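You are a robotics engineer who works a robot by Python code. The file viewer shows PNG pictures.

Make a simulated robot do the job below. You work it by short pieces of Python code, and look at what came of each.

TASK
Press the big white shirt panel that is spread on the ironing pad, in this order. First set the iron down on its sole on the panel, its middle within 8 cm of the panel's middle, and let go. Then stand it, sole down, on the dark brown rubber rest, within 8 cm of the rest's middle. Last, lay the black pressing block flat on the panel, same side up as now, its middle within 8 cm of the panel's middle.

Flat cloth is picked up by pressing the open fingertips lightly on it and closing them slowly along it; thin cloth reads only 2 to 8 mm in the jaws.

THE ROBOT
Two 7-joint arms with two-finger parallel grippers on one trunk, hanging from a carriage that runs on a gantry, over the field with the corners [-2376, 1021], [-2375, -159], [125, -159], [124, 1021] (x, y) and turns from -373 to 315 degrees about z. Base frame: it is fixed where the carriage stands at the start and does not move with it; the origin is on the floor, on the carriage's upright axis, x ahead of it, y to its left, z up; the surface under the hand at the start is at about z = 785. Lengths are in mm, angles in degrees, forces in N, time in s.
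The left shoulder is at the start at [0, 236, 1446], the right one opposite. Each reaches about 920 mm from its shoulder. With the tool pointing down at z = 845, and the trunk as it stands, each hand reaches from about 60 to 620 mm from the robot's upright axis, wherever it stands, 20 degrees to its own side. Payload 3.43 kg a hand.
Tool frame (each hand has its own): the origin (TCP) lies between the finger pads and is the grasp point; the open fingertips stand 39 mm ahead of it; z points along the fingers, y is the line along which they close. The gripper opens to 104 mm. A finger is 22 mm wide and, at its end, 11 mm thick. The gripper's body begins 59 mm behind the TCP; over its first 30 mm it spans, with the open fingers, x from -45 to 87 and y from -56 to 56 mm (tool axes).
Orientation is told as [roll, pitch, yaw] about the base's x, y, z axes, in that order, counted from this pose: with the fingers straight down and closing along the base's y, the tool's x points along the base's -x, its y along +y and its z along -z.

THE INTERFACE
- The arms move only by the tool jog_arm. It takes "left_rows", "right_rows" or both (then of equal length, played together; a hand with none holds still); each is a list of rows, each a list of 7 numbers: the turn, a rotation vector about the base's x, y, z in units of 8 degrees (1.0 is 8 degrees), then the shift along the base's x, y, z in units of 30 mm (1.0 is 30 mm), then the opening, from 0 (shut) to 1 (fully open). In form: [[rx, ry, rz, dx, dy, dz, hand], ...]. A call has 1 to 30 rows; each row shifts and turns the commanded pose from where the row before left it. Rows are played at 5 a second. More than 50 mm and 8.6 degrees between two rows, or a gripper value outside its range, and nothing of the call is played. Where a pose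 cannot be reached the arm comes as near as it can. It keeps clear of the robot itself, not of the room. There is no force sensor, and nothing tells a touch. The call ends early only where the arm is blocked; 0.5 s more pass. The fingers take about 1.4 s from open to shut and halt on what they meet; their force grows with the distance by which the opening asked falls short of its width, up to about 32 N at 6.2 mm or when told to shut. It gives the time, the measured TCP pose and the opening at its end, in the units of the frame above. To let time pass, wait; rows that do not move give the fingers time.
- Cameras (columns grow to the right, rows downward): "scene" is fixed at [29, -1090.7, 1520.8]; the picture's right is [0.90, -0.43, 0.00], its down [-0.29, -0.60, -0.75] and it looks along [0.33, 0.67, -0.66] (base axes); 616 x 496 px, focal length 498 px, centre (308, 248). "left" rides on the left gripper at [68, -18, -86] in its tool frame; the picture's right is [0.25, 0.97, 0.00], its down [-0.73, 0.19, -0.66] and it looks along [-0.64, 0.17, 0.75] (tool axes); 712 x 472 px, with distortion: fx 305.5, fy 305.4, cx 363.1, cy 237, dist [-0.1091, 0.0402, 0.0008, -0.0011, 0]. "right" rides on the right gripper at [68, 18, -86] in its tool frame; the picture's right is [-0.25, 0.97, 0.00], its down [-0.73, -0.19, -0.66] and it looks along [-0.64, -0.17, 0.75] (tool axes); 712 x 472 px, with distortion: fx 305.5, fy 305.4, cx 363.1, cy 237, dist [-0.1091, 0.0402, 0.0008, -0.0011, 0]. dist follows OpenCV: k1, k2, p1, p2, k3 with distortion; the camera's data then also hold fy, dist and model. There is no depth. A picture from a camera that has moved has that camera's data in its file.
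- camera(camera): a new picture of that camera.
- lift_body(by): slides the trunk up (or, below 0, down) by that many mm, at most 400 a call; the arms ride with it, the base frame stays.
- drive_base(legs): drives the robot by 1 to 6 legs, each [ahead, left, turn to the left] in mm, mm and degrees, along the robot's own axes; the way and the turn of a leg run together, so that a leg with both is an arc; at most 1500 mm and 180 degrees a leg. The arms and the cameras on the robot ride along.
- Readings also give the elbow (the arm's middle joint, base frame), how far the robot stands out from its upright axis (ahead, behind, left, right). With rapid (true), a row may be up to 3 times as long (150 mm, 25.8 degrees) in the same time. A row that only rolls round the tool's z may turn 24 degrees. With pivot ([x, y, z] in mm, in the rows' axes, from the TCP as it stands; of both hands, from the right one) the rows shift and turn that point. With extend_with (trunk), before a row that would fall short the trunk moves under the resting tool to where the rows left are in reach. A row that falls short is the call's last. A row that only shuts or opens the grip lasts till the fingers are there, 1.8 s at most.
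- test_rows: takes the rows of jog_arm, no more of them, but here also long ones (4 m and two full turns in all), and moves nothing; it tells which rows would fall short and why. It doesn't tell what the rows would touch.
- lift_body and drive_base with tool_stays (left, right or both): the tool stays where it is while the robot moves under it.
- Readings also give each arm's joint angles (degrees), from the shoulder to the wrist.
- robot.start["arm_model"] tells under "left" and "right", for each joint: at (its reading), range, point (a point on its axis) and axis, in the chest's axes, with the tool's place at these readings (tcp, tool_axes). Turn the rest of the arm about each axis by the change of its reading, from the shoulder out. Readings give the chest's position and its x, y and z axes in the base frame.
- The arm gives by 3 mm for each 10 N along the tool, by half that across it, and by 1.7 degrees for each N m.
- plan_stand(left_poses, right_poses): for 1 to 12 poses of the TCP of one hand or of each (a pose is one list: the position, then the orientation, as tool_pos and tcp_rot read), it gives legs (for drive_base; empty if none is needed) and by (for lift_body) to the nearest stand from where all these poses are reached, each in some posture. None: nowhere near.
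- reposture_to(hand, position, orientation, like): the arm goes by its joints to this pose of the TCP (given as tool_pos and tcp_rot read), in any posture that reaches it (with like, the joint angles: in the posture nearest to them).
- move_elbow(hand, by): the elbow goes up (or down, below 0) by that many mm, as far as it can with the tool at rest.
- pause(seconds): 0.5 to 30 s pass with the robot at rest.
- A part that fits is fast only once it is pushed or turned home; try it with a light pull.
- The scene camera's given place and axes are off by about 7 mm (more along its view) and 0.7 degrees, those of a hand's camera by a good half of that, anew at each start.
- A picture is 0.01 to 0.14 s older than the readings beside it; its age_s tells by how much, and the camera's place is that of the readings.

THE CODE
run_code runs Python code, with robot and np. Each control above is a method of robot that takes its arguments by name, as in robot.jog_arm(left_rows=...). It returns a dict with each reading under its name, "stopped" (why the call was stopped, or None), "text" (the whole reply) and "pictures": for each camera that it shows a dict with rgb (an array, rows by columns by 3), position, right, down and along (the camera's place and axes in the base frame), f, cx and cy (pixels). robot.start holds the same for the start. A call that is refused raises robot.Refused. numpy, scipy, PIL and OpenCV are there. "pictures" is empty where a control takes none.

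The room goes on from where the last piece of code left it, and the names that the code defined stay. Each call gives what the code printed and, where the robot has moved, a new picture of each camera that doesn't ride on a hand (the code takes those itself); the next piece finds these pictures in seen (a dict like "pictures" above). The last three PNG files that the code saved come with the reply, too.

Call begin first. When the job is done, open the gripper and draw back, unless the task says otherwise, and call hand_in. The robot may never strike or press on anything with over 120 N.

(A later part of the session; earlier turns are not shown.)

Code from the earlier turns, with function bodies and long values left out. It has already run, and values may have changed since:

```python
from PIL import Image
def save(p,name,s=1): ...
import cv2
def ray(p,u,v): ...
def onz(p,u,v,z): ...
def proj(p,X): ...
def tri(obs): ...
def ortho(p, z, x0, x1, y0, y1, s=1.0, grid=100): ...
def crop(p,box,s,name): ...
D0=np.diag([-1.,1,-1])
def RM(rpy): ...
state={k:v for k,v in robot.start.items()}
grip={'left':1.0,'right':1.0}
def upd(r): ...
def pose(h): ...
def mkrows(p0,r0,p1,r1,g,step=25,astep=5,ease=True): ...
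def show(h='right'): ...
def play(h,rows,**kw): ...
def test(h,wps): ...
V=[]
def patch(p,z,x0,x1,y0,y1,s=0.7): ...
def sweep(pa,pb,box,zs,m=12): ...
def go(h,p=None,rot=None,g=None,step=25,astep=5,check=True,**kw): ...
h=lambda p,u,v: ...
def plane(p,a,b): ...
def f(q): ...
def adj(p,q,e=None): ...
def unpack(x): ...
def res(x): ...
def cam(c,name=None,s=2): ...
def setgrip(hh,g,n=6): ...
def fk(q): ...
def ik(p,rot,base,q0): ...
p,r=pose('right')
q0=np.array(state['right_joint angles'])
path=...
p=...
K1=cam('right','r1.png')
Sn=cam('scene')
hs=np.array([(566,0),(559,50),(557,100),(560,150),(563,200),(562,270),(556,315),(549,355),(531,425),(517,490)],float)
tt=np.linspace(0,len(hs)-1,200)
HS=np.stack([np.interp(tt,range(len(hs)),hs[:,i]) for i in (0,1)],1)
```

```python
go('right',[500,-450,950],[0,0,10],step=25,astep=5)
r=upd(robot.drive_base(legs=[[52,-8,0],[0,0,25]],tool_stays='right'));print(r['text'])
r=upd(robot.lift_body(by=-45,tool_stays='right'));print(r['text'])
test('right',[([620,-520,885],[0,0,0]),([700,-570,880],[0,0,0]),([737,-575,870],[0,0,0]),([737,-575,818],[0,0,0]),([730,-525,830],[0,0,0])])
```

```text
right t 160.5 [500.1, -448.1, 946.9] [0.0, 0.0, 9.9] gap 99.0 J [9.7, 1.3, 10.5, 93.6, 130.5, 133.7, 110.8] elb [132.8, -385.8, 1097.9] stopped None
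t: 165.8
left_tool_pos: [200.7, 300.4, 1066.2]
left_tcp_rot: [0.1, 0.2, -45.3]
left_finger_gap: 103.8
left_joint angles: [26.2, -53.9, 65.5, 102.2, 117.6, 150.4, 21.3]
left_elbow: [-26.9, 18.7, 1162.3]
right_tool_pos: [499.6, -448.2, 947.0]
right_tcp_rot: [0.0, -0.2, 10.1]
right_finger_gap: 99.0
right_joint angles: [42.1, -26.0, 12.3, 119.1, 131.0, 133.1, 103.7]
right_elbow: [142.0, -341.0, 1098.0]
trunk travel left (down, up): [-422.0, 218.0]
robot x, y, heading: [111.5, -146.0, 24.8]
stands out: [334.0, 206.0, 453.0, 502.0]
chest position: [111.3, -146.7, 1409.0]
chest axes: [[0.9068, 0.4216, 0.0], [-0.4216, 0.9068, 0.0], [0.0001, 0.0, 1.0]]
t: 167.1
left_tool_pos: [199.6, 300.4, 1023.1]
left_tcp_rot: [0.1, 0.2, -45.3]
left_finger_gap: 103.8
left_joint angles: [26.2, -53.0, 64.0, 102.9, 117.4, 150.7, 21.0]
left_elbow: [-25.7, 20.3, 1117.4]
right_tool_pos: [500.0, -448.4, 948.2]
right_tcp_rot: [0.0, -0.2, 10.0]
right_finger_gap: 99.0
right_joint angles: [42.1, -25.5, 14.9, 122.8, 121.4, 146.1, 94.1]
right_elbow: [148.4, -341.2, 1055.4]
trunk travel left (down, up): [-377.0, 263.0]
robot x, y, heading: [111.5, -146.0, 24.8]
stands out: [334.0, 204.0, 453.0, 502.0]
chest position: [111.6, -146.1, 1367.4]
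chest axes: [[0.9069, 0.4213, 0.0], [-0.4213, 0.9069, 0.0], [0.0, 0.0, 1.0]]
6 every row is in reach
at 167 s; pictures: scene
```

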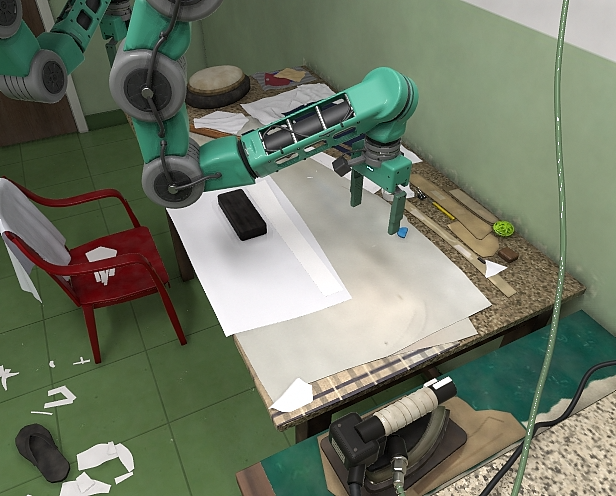

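```python
go('right',[630,-510,885],[0,0,0],step=20)
M1=cam('right','r1.png')
go('right',[725,-565,872],[0,0,0],step=15)
M2=cam('right','r2.png')
Image.fromarray(np.hstack([ortho(p,784,660,820,-640,-480,5,20) for p in (M1,M2)])).save('o1.png')
```

```text
right t 169.8 [630.0, -510.3, 884.2] [0.1, 0.2, 0.3] gap 99.0 J [44.6, 2.4, 6.7, 93.7, 133.4, 129.3, 113.4] elb [276.1, -385.1, 1052.1] stopped None
right t 172.5 [724.8, -565.0, 872.3] [-0.1, -0.2, -0.1] gap 99.0 J [46.8, 25.1, 1.2, 68.5, 141.2, 116.2, 119.5] elb [372.7, -424.3, 1092.4] stopped None
at 172 s; pictures: scene, r1.png, r2.png, o1.png
```

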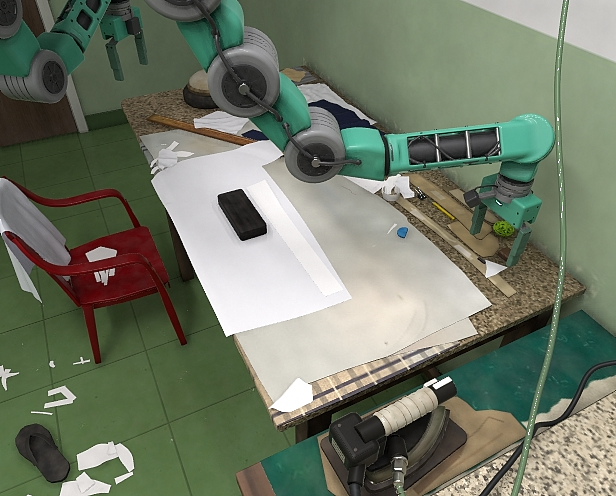

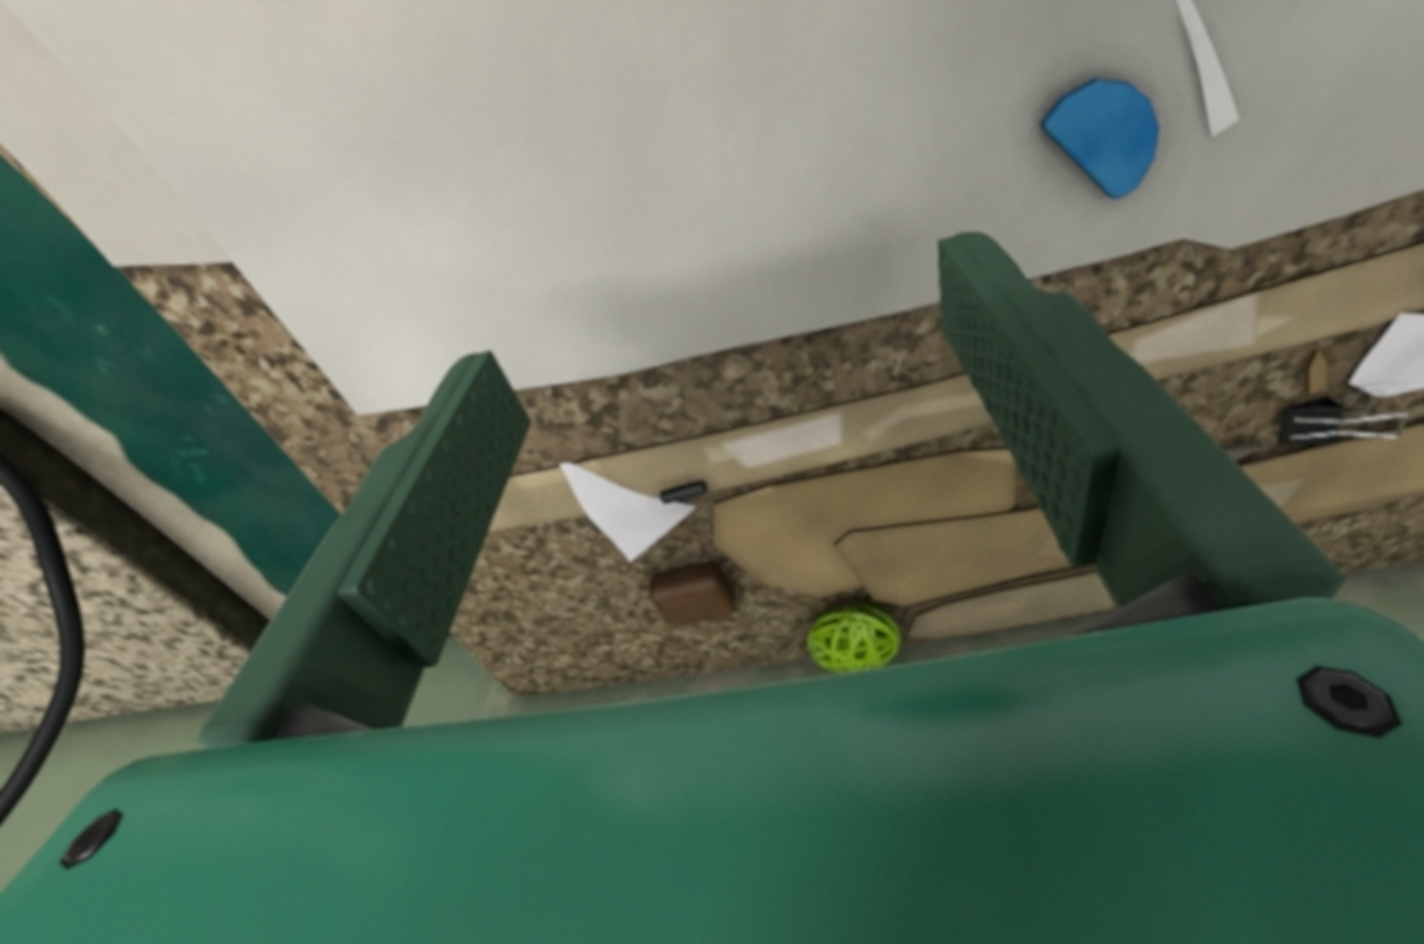

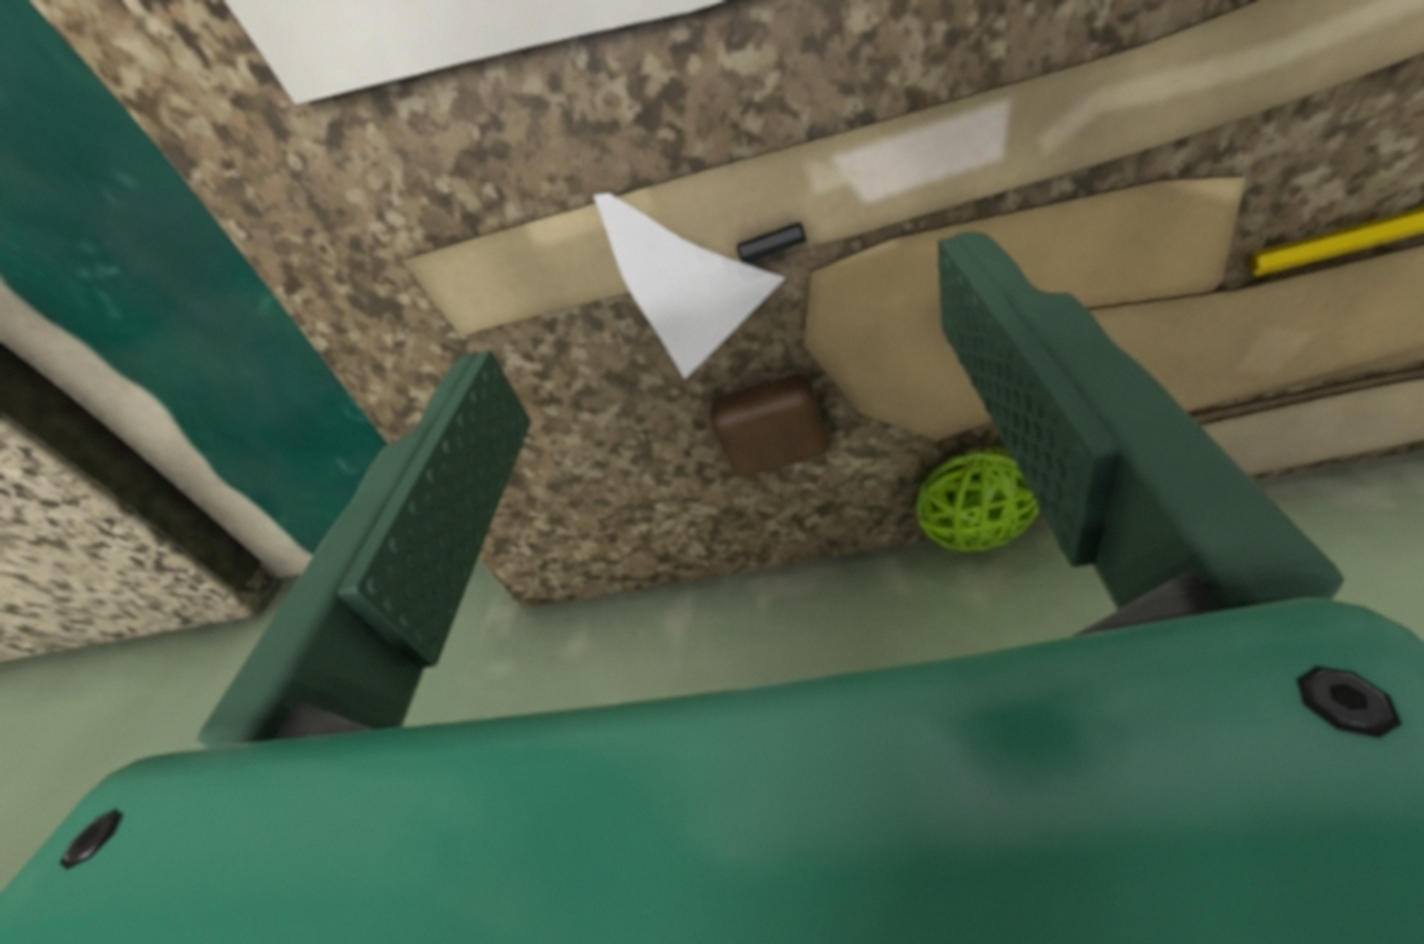

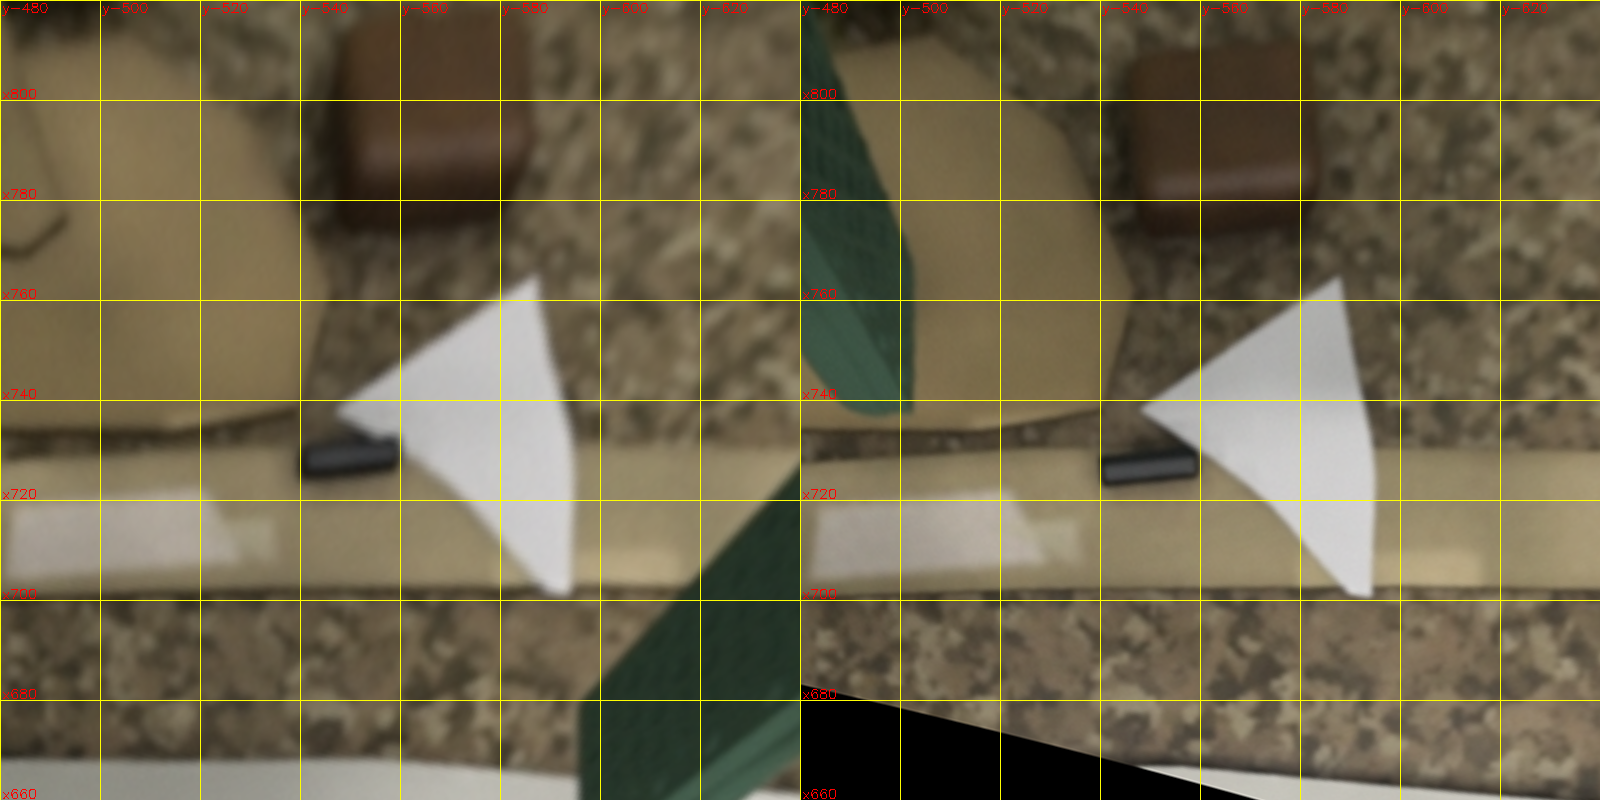

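```python
setgrip('right',0.22,7)
go('right',[744,-575,845],[0,0,0],step=8)
go('right',[744,-575,831],[0,0,0],step=4)
M3=cam('right','r2.png')
Image.fromarray(np.hstack([ortho(M3,z,690,790,-625,-525,7,10) for z in (784,792)])).save('o1.png')
```

```text
right t 176.0 [724.7, -565.1, 872.2] [-0.1, -0.2, -0.1] gap 22.3 J [46.8, 25.1, 1.2, 68.5, 141.2, 116.2, 119.5] elb [372.7, -424.3, 1092.4] stopped None
right t 177.9 [744.6, -573.7, 843.7] [0.0, -0.1, -0.2] gap 22.3 J [46.9, 32.2, -2.5, 58.4, 146.1, 106.7, 124.3] elb [395.9, -433.7, 1106.5] stopped None
right t 179.7 [744.7, -575.8, 832.9] [-0.1, -0.2, -0.1] gap 22.3 J [47.1, 32.9, -3.3, 56.8, 147.3, 104.1, 125.3] elb [398.4, -434.8, 1110.8] stopped None
at 180 s; pictures: scene, r2.png, o1.png
```

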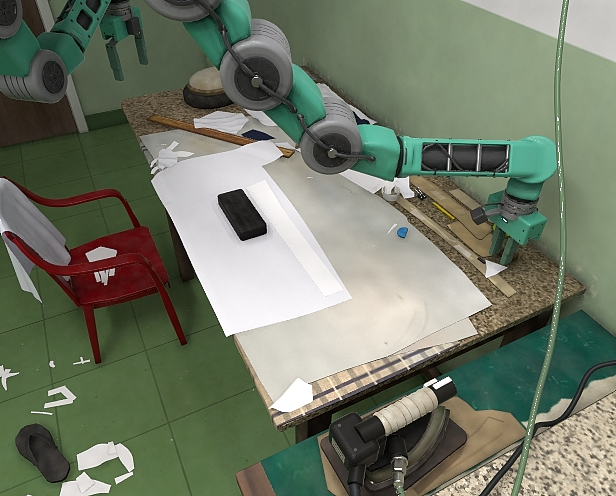

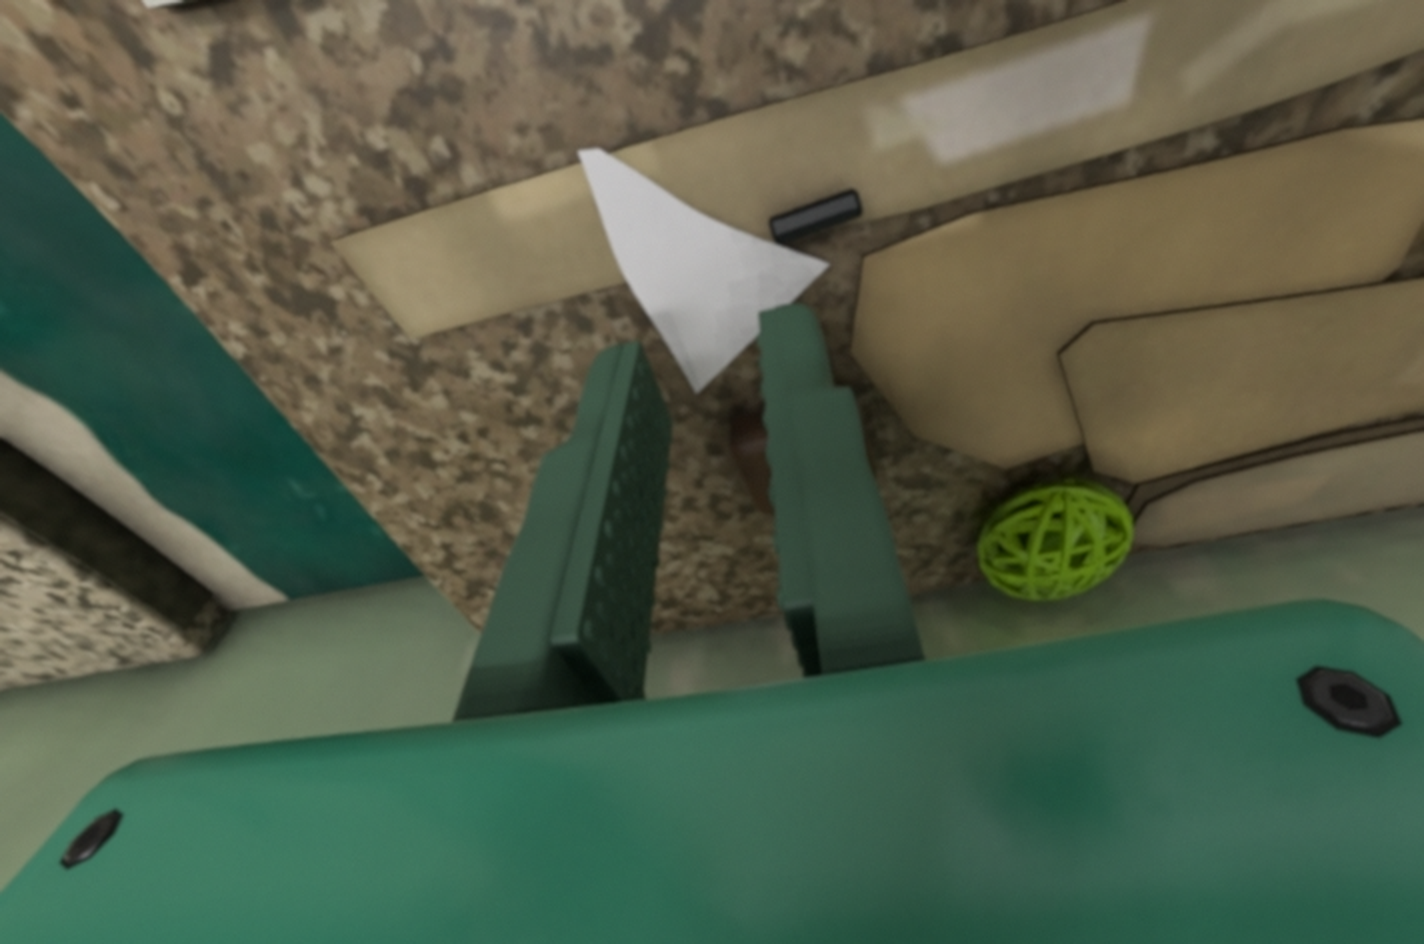

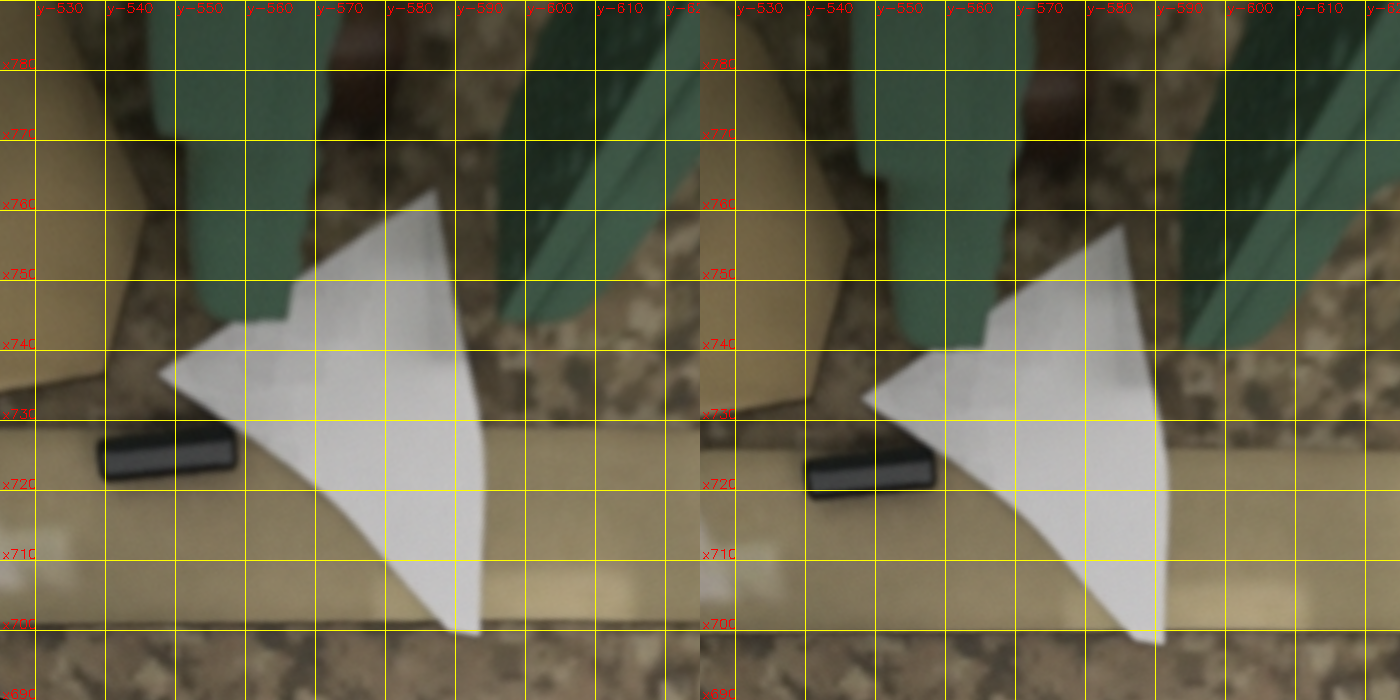

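```python
setgrip('right',0.16,2)
play('right',[[0,0,0,-2.2/30,1.8/30,-1.5/30,0.16]]*2);show()
for i in range(4):
    play('right',[[0,0,0,0,0,-2/30,0.16]]);show()
M4=cam('right','r2.png')
```

```text
right t 181.3 [744.0, -576.8, 832.1] [0.1, 0.4, -0.1] gap 16.7 J [47.1, 33.7, -3.5, 55.7, 147.3, 104.2, 125.2] elb [400.2, -436.6, 1109.8] stopped None
right t 182.0 [739.6, -570.9, 830.5] [0.1, 0.4, -0.1] gap 16.0 J [46.9, 32.0, -3.1, 57.6, 146.9, 105.0, 125.1] elb [394.2, -430.8, 1108.1] stopped None
right t 182.4 [739.4, -573.2, 828.0] [0.1, 0.4, -0.1] gap 16.0 J [47.0, 32.2, -3.4, 57.0, 147.3, 104.2, 125.3] elb [395.3, -434.2, 1106.1] stopped None
right t 183.0 [738.6, -572.9, 826.2] [0.1, 0.4, -0.1] gap 16.0 J [47.0, 32.2, -3.5, 56.9, 147.4, 103.8, 125.5] elb [394.9, -436.4, 1106.3] stopped None
right t 183.5 [738.6, -573.9, 822.8] [0.1, 0.4, -0.1] gap 16.0 J [47.0, 32.4, -3.7, 56.5, 147.7, 103.3, 125.8] elb [396.1, -432.8, 1104.8] stopped None
right t 184.2 [738.1, -574.3, 820.8] [0.1, 0.4, -0.1] gap 16.0 J [47.0, 32.7, -3.9, 55.9, 148.0, 102.6, 126.1] elb [396.4, -433.9, 1106.9] stopped None
at 184 s; pictures: scene, r2.png
```

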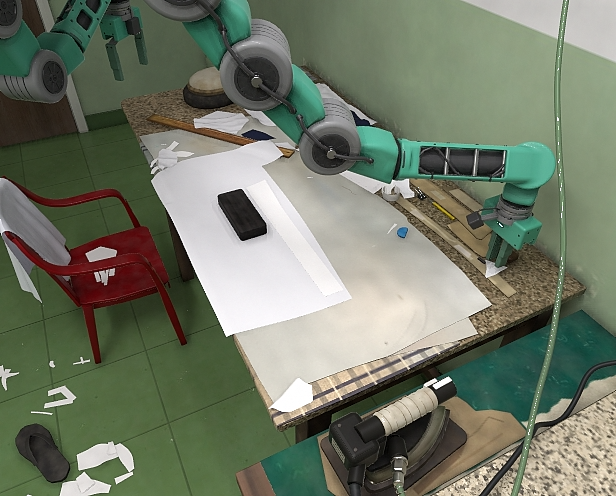

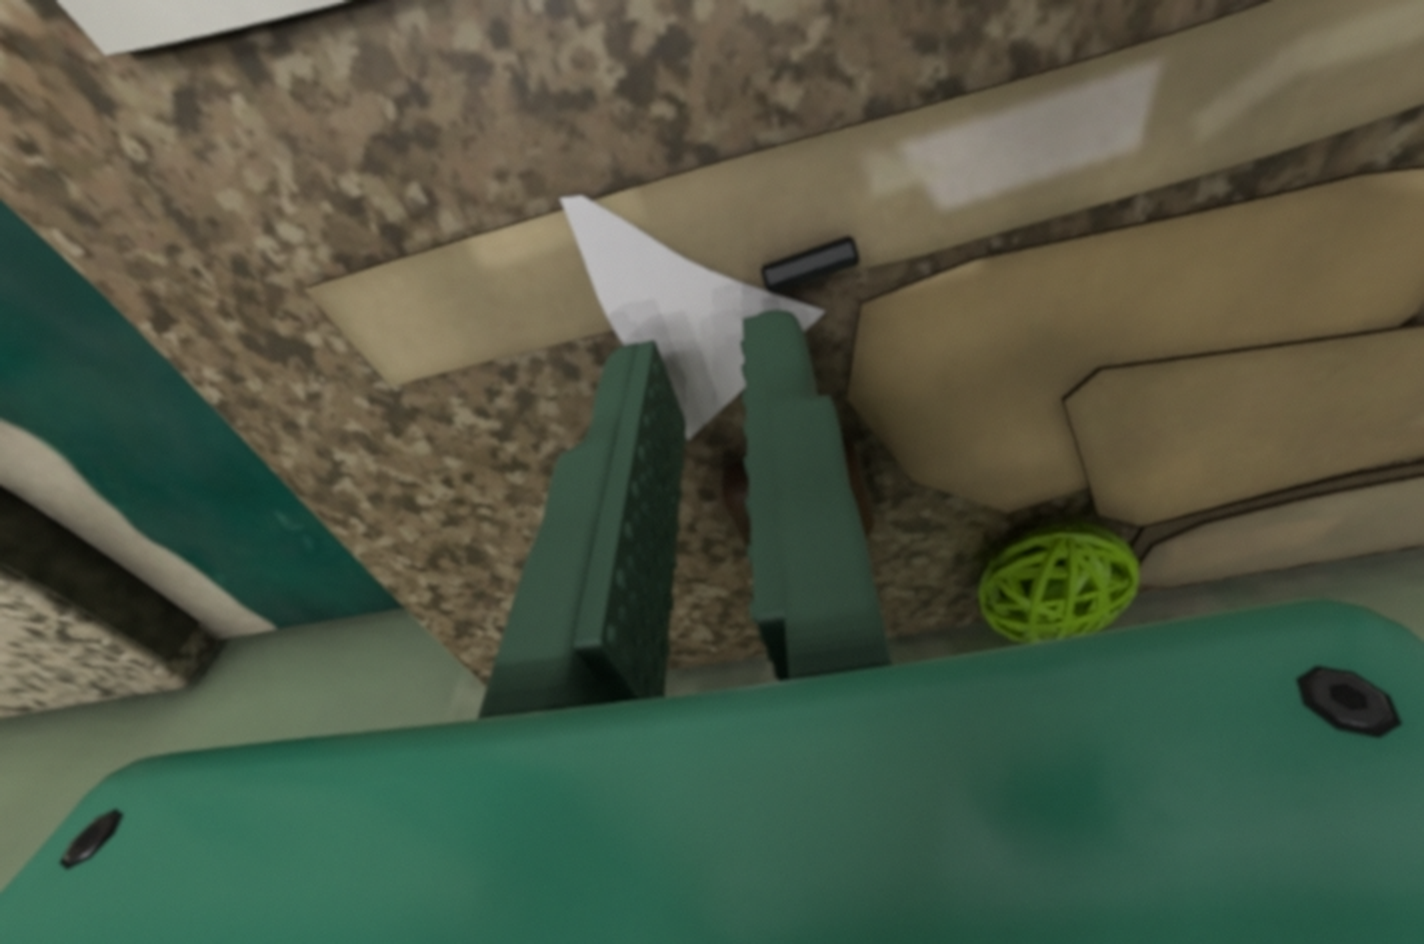

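```python
def gray(p): return cv2.cvtColor(p['rgb'],cv2.COLOR_RGB2GRAY).astype(np.float32)
def shift(p,q,box=(120,40,280,170)):
    x0,y0,x1,y1=box
    w=cv2.createHanningWindow((x1-x0,y1-y0),cv2.CV_32F)
    return np.round(cv2.phaseCorrelate(gray(p)[y0:y1,x0:x1].copy(),gray(q)[y0:y1,x0:x1].copy(),w)[0],2)
prev=M4
for i in range(3):
    play('right',[[0,0,0,0,0,-2/30,0.16]]);show()
    cur=cam('right');print(shift(prev,cur));prev=cur
M5=cur;save(M5,'r2.png',2)
```

```text
right t 184.7 [739.8, -573.8, 816.7] [0.1, 0.4, -0.1] gap 16.0 J [47.0, 32.9, -4.1, 55.5, 148.3, 102.1, 126.3] elb [394.5, -434.3, 1107.0] stopped None
[-2.3  1.7]
right t 185.1 [737.8, -572.5, 817.2] [0.1, 0.4, -0.1] gap 16.0 J [46.9, 33.0, -4.2, 55.3, 148.4, 101.8, 126.5] elb [394.3, -433.5, 1106.6] stopped None
[-4.3  1.4]
right t 185.6 [739.6, -572.2, 815.9] [0.1, 0.4, -0.1] gap 16.0 J [46.9, 33.5, -4.4, 54.5, 148.7, 101.1, 126.8] elb [395.6, -436.2, 1111.7] stopped None
[-2.5 -0.4]
at 186 s; pictures: scene, r2.png
```

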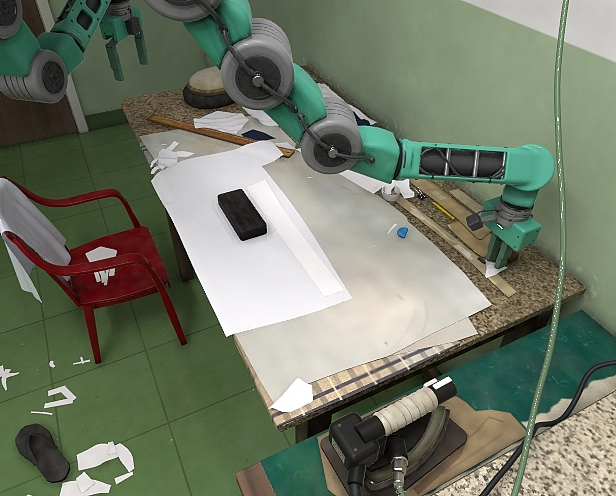

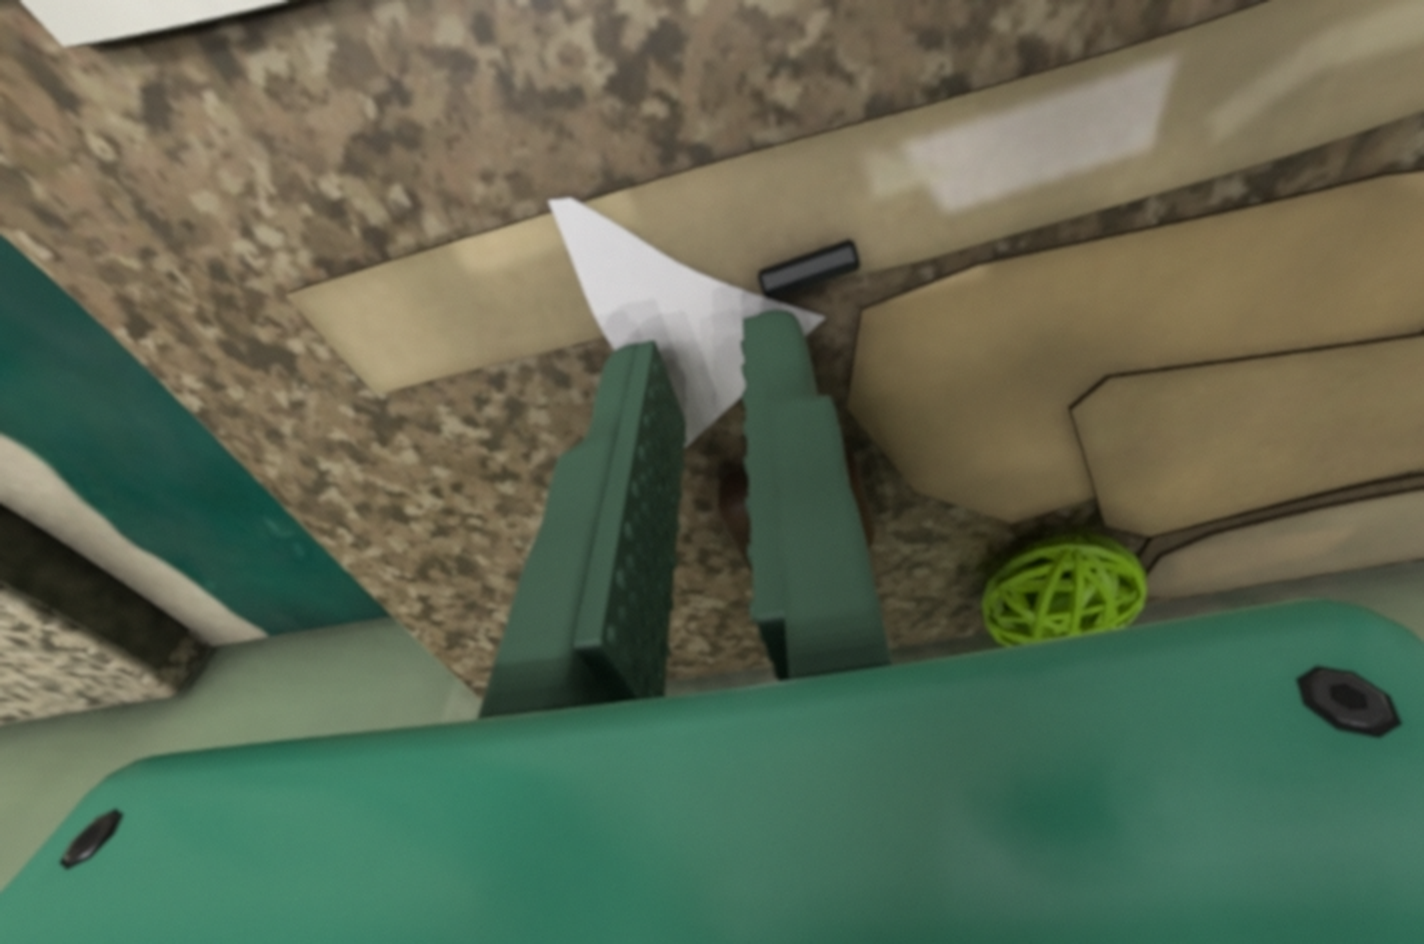

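```python
for i in range(2):
    play('right',[[0,0,0,0,0,-2/30,0.16]]+[[0,0,0,0,0,0,0.16]]*2);show()
    cur=cam('right');print(shift(prev,cur),shift(prev,cur,(480,40,700,260)));prev=cur
M6=cur;save(M6,'r2.png',2)
```

```text
right t 186.3 [738.1, -572.7, 812.0] [0.1, 0.4, -0.1] gap 16.0 J [46.9, 33.4, -4.6, 54.4, 148.9, 100.6, 127.0] elb [396.3, -434.5, 1108.2] stopped None
[-2.1  5. ] [2.6 5.3]
right t 187.0 [738.3, -572.1, 809.8] [0.1, 0.4, -0.1] gap 16.0 J [46.9, 33.7, -4.7, 54.0, 149.1, 100.2, 127.3] elb [395.8, -428.9, 1108.9] stopped None
[-2.2  1.8] [2.9 1.8]
at 187 s; pictures: scene, r2.png
```

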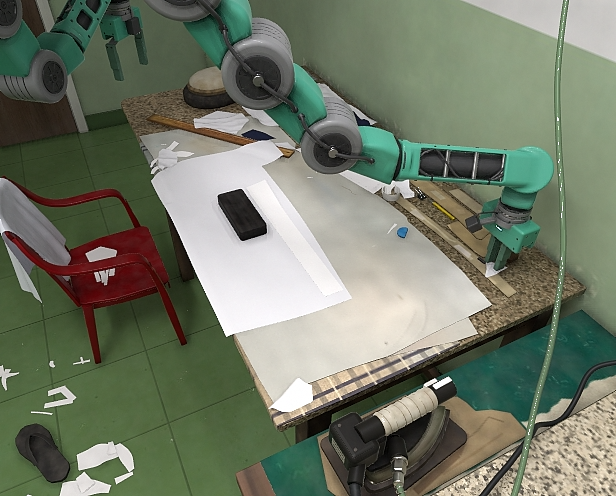

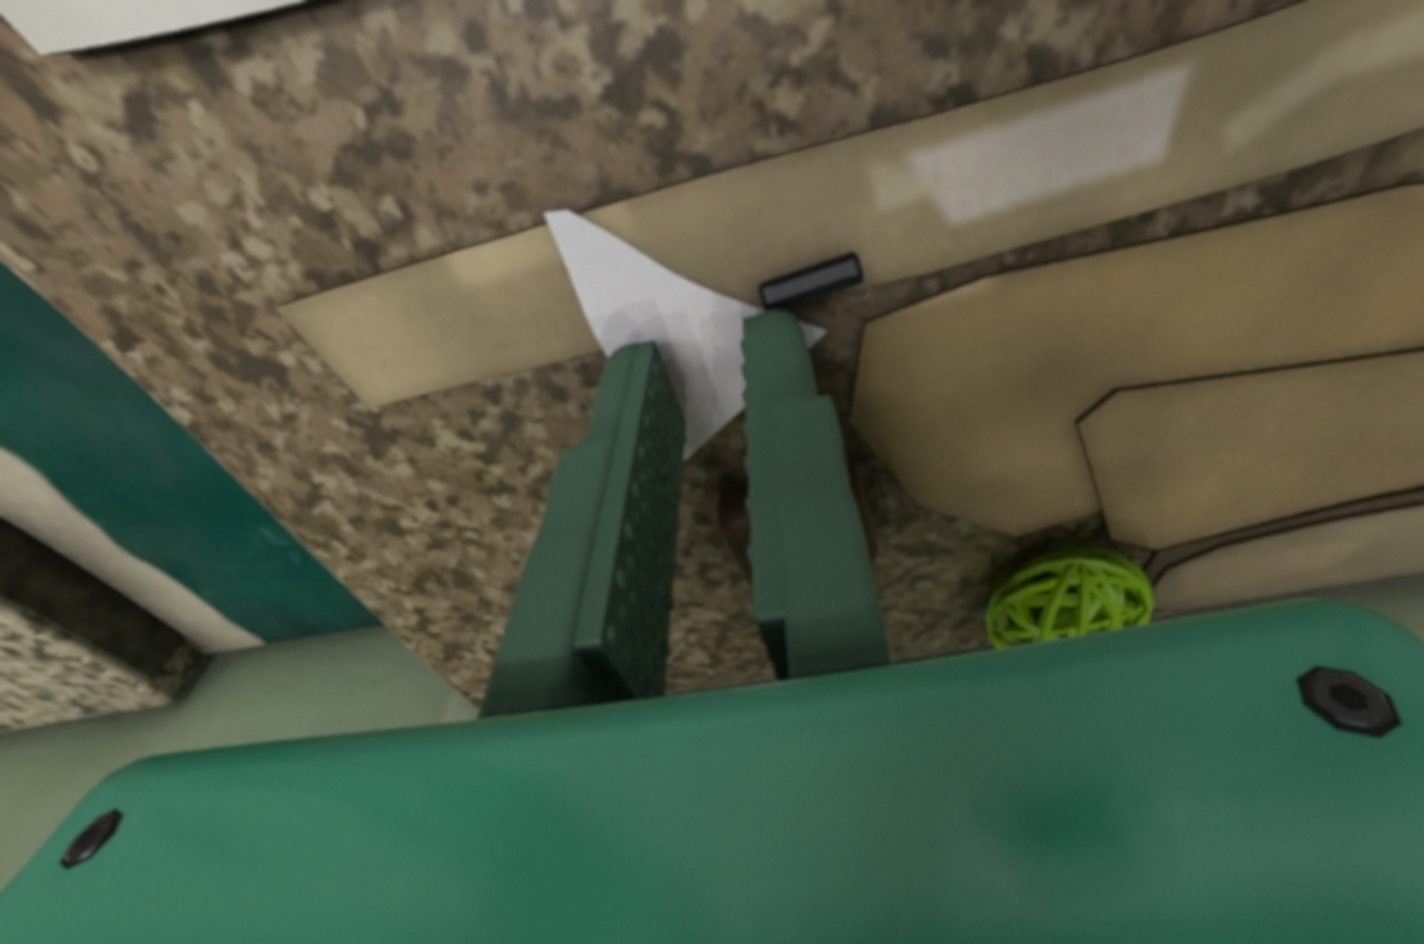

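```python
print('strip corner',tri([h(M2,410,262),h(M3,335,241),h(M4,309,288),h(M6,280,305)]), tri([h(M2,410,262),h(M6,280,305)]))
print('scrap near',tri([h(M1,559,465),h(M2,594,196),h(M3,578,151),h(M4,560,198),h(M6,543,213)]))
print('scrap left',tri([h(M1,697,506),h(M2,785,278),h(M3,830,264),h(M4,825,312),h(M6,828,329)]))
# fingertip corner in tool frame from two openings
p0,r0=V[-1]['tcp'];Rt=RM(r0).as_matrix()@D0
def toolray(u,v):
    o,d=ray(M6,u/2,v/2);return Rt.T@(o-p0),Rt.T@d
for sgn,obs in [(-1,[(103.8,483,352),(82.7,518,350),(22.3,637,341),(16,654,342)]),(1,[(103.8,949,237),(82.7,903,255),(22.3,759,313),(16,744,320)])]:
    Aa=np.zeros((3,3));bb=np.zeros(3)
    for g,u,v in obs:
        o,d=toolray(u,v);o=o-np.array([0,sgn*g/2,0]);M=np.eye(3)-np.outer(d,d);Aa+=M;bb+=M@o
    print(sgn,np.linalg.solve(Aa,bb))
crop(cam('scene'),(455,200,555,300),9,'c1.png')
```

```text
strip corner (array([ 700.3, -649.7,  791.2]), [1.4, 0.3, 0.6, 0.6]) (array([ 700.7, -650.1,  791.1]), [1.0, 1.0])
scrap near (array([ 699.3, -592.1,  788.3]), [0.5, 1.1, 0.4, 0.9, 0.8])
scrap left (array([ 738. , -547.1,  783.5]), [0.9, 1.1, 0.8, 0.8, 0.7])
-1 [ 4.1 -6.6 40. ]
1 [10.5 -0.3 26.9]
at 187 s; pictures: c1.png
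```

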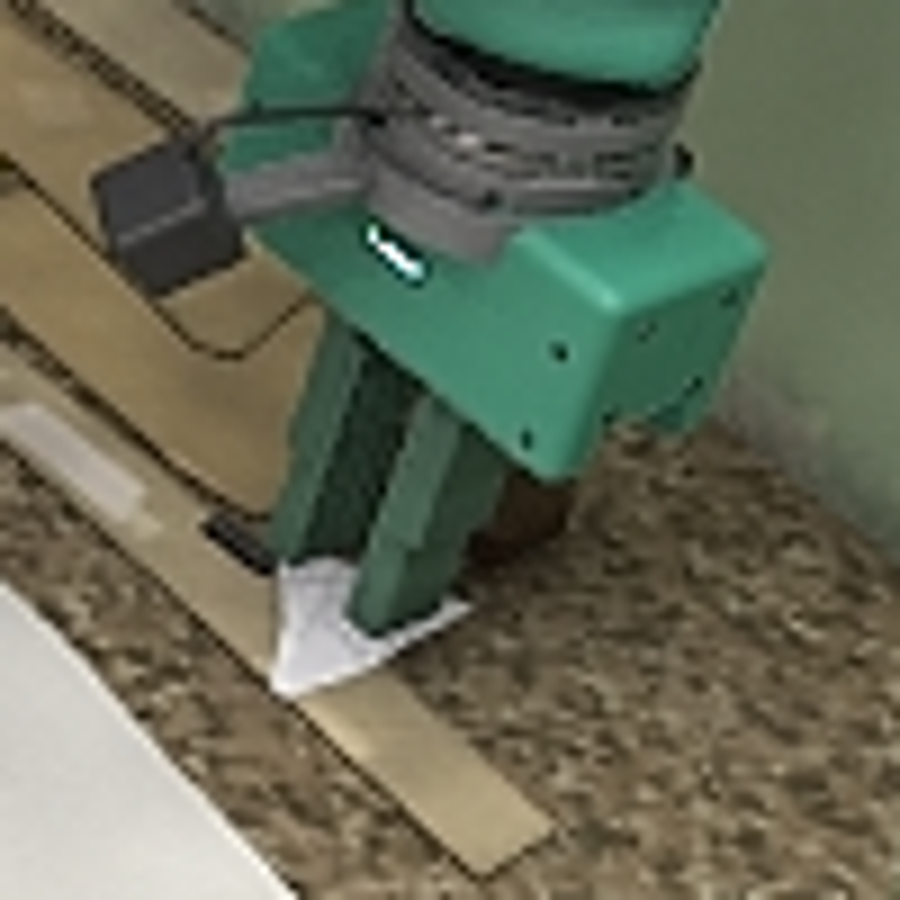

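```python
Sn=cam('scene')
c9=lambda u,v:(Sn,455+u/9-.5,200+v/9-.5)
hh=lambda p,u,v:(p,u/2-.25,v/2-.25)
print('finger inner',tri([hh(M6,654,342),c9(350,612)]))
print('finger outer',tri([hh(M6,618,348),c9(380,637)]))
print('scrap near',tri([hh(M6,545,213),c9(287,697)]))
print('strip corner',tri([hh(M6,280,305),c9(482,876)]),tri([hh(M6,378,407),c9(555,826)]))
print('cap end',tri([hh(M6,856,265),c9(210,520)]))
```

```text
finger inner (array([ 728.2, -582. ,  791.1]), [0.9, 0.9])
finger outer (array([ 729.4, -590.5,  789.3]), [1.7, 1.7])
scrap near (array([ 700.2, -594. ,  786. ]), [0.7, 0.7])
strip corner (array([ 701.8, -656.5,  784.6]), [0.8, 0.8]) (array([ 729.6, -651.7,  783.8]), [0.0, 0.0])
cap end (array([ 722.5, -541. ,  789.3]), [0.2, 0.2])
at 187 s; pictures: none, as the robot has not moved
```

```python
prev=cam('right')
for i in range(4):
    play('right',[[0,0,0,0.3/30,0,-2/30,0.16]]+[[0,0,0,0,0,0,0.16]]*2);show()
    cur=cam('right');s1,s2=shift(prev,cur),shift(prev,cur,(480,40,700,260));print(s1,s2,'growth',s2[0]-s1[0]);prev=cur
    if s2[0]-s1[0]<2.0: break
M7=cur;save(M7,'r2.png',2)
crop(cam('scene'),(455,200,555,300),9,'c1.png')
```

```text
right t 187.7 [738.8, -573.3, 807.9] [0.1, 0.4, -0.1] gap 16.0 J [46.9, 34.0, -5.0, 53.3, 149.5, 99.4, 127.6] elb [399.3, -436.7, 1111.3] stopped None
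[-3.6  2.7] [4.7 3.1] growth 8.25
right t 188.4 [738.7, -573.3, 807.8] [0.1, 0.4, -0.1] gap 16.0 J [46.9, 34.0, -5.0, 53.4, 149.5, 99.4, 127.6] elb [399.3, -436.7, 1111.3] stopped None
[-0.1  1.1] [0.4 0.9] growth 0.52
at 188 s; pictures: scene, r2.png, c1.png
```

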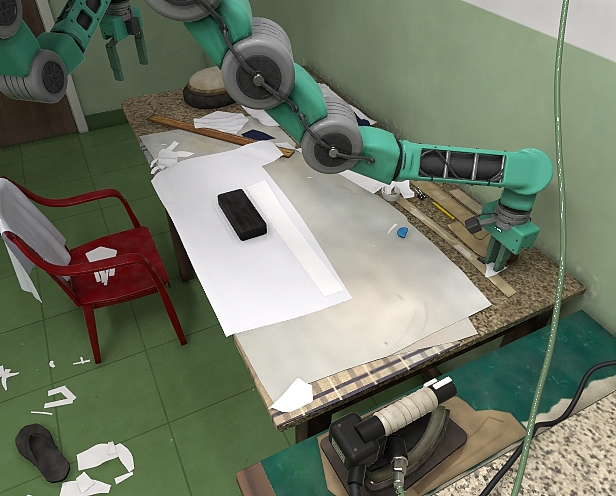

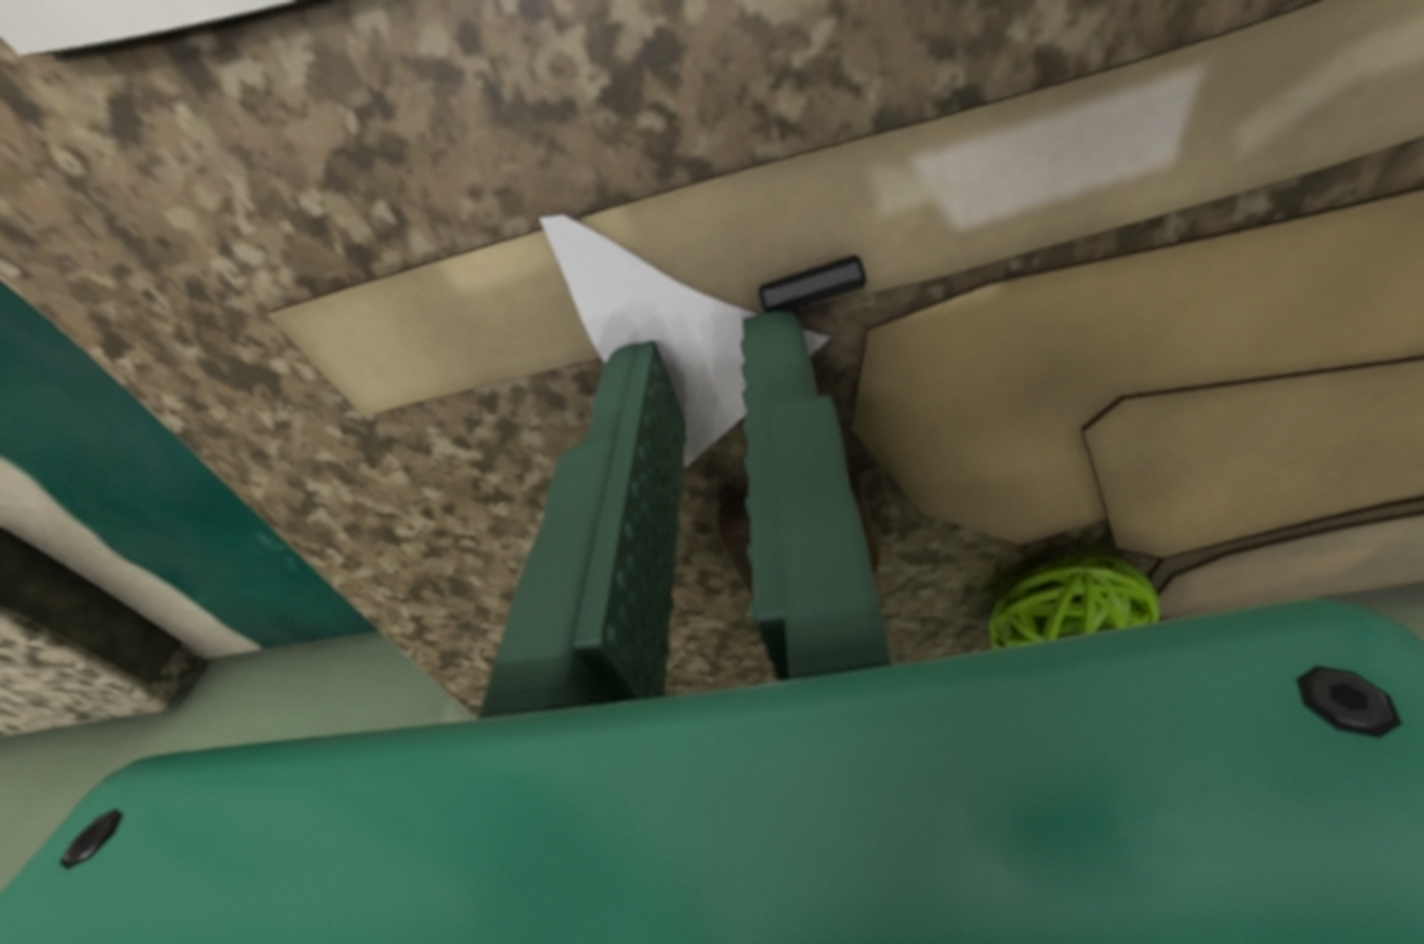

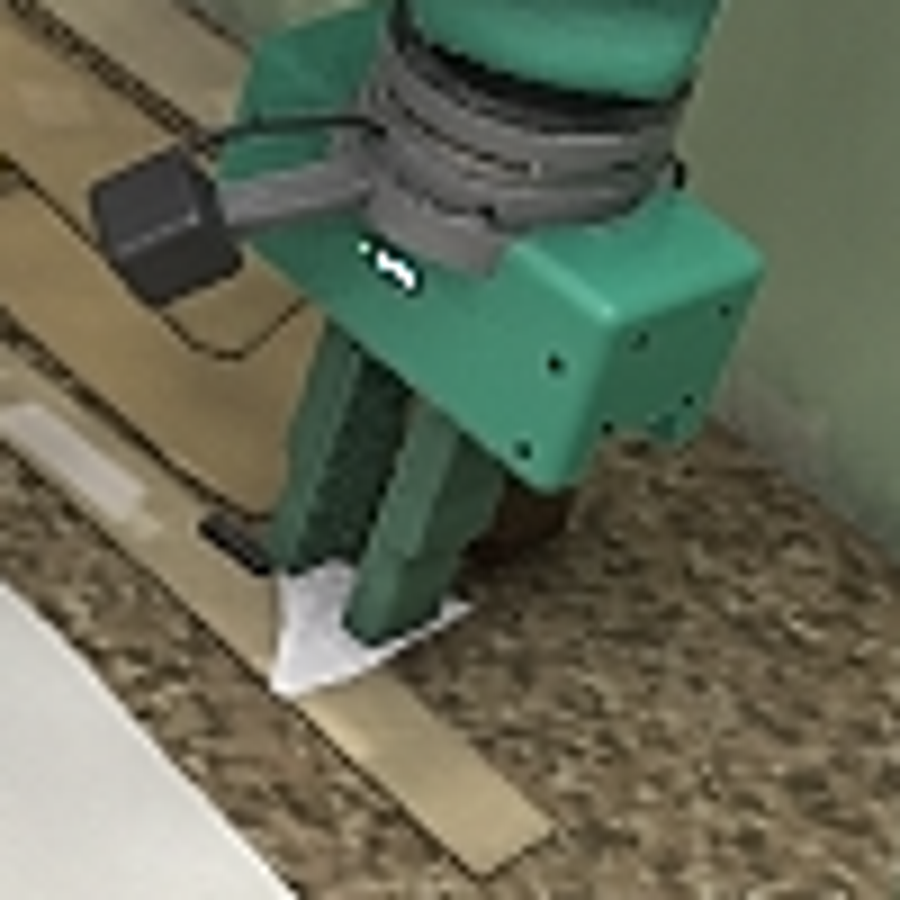

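```python
play('right',[[0,0,0,0,0,-0.7/30,0.16]]);
setgrip('right',0.0,10)
M8=cam('right','r1.png')
play('right',[[0,0,0,0,0,3/30,0]]*6);show()
M9=cam('right','r2.png')
crop(cam('scene'),(455,200,555,300),9,'c1.png')
```

```text
right t 192.8 [740.1, -570.6, 806.4] [0.1, 0.4, -0.1] gap 0.0 J [46.8, 34.1, -5.1, 53.1, 149.6, 99.1, 127.8] elb [398.1, -434.9, 1107.6] stopped None
right t 194.5 [740.4, -573.4, 825.5] [0.1, 0.4, -0.1] gap 0.0 J [46.9, 32.5, -3.4, 56.2, 147.6, 103.4, 125.8] elb [395.0, -431.2, 1106.4] stopped None
at 194 s; pictures: scene, r1.png, r2.png, c1.png
```

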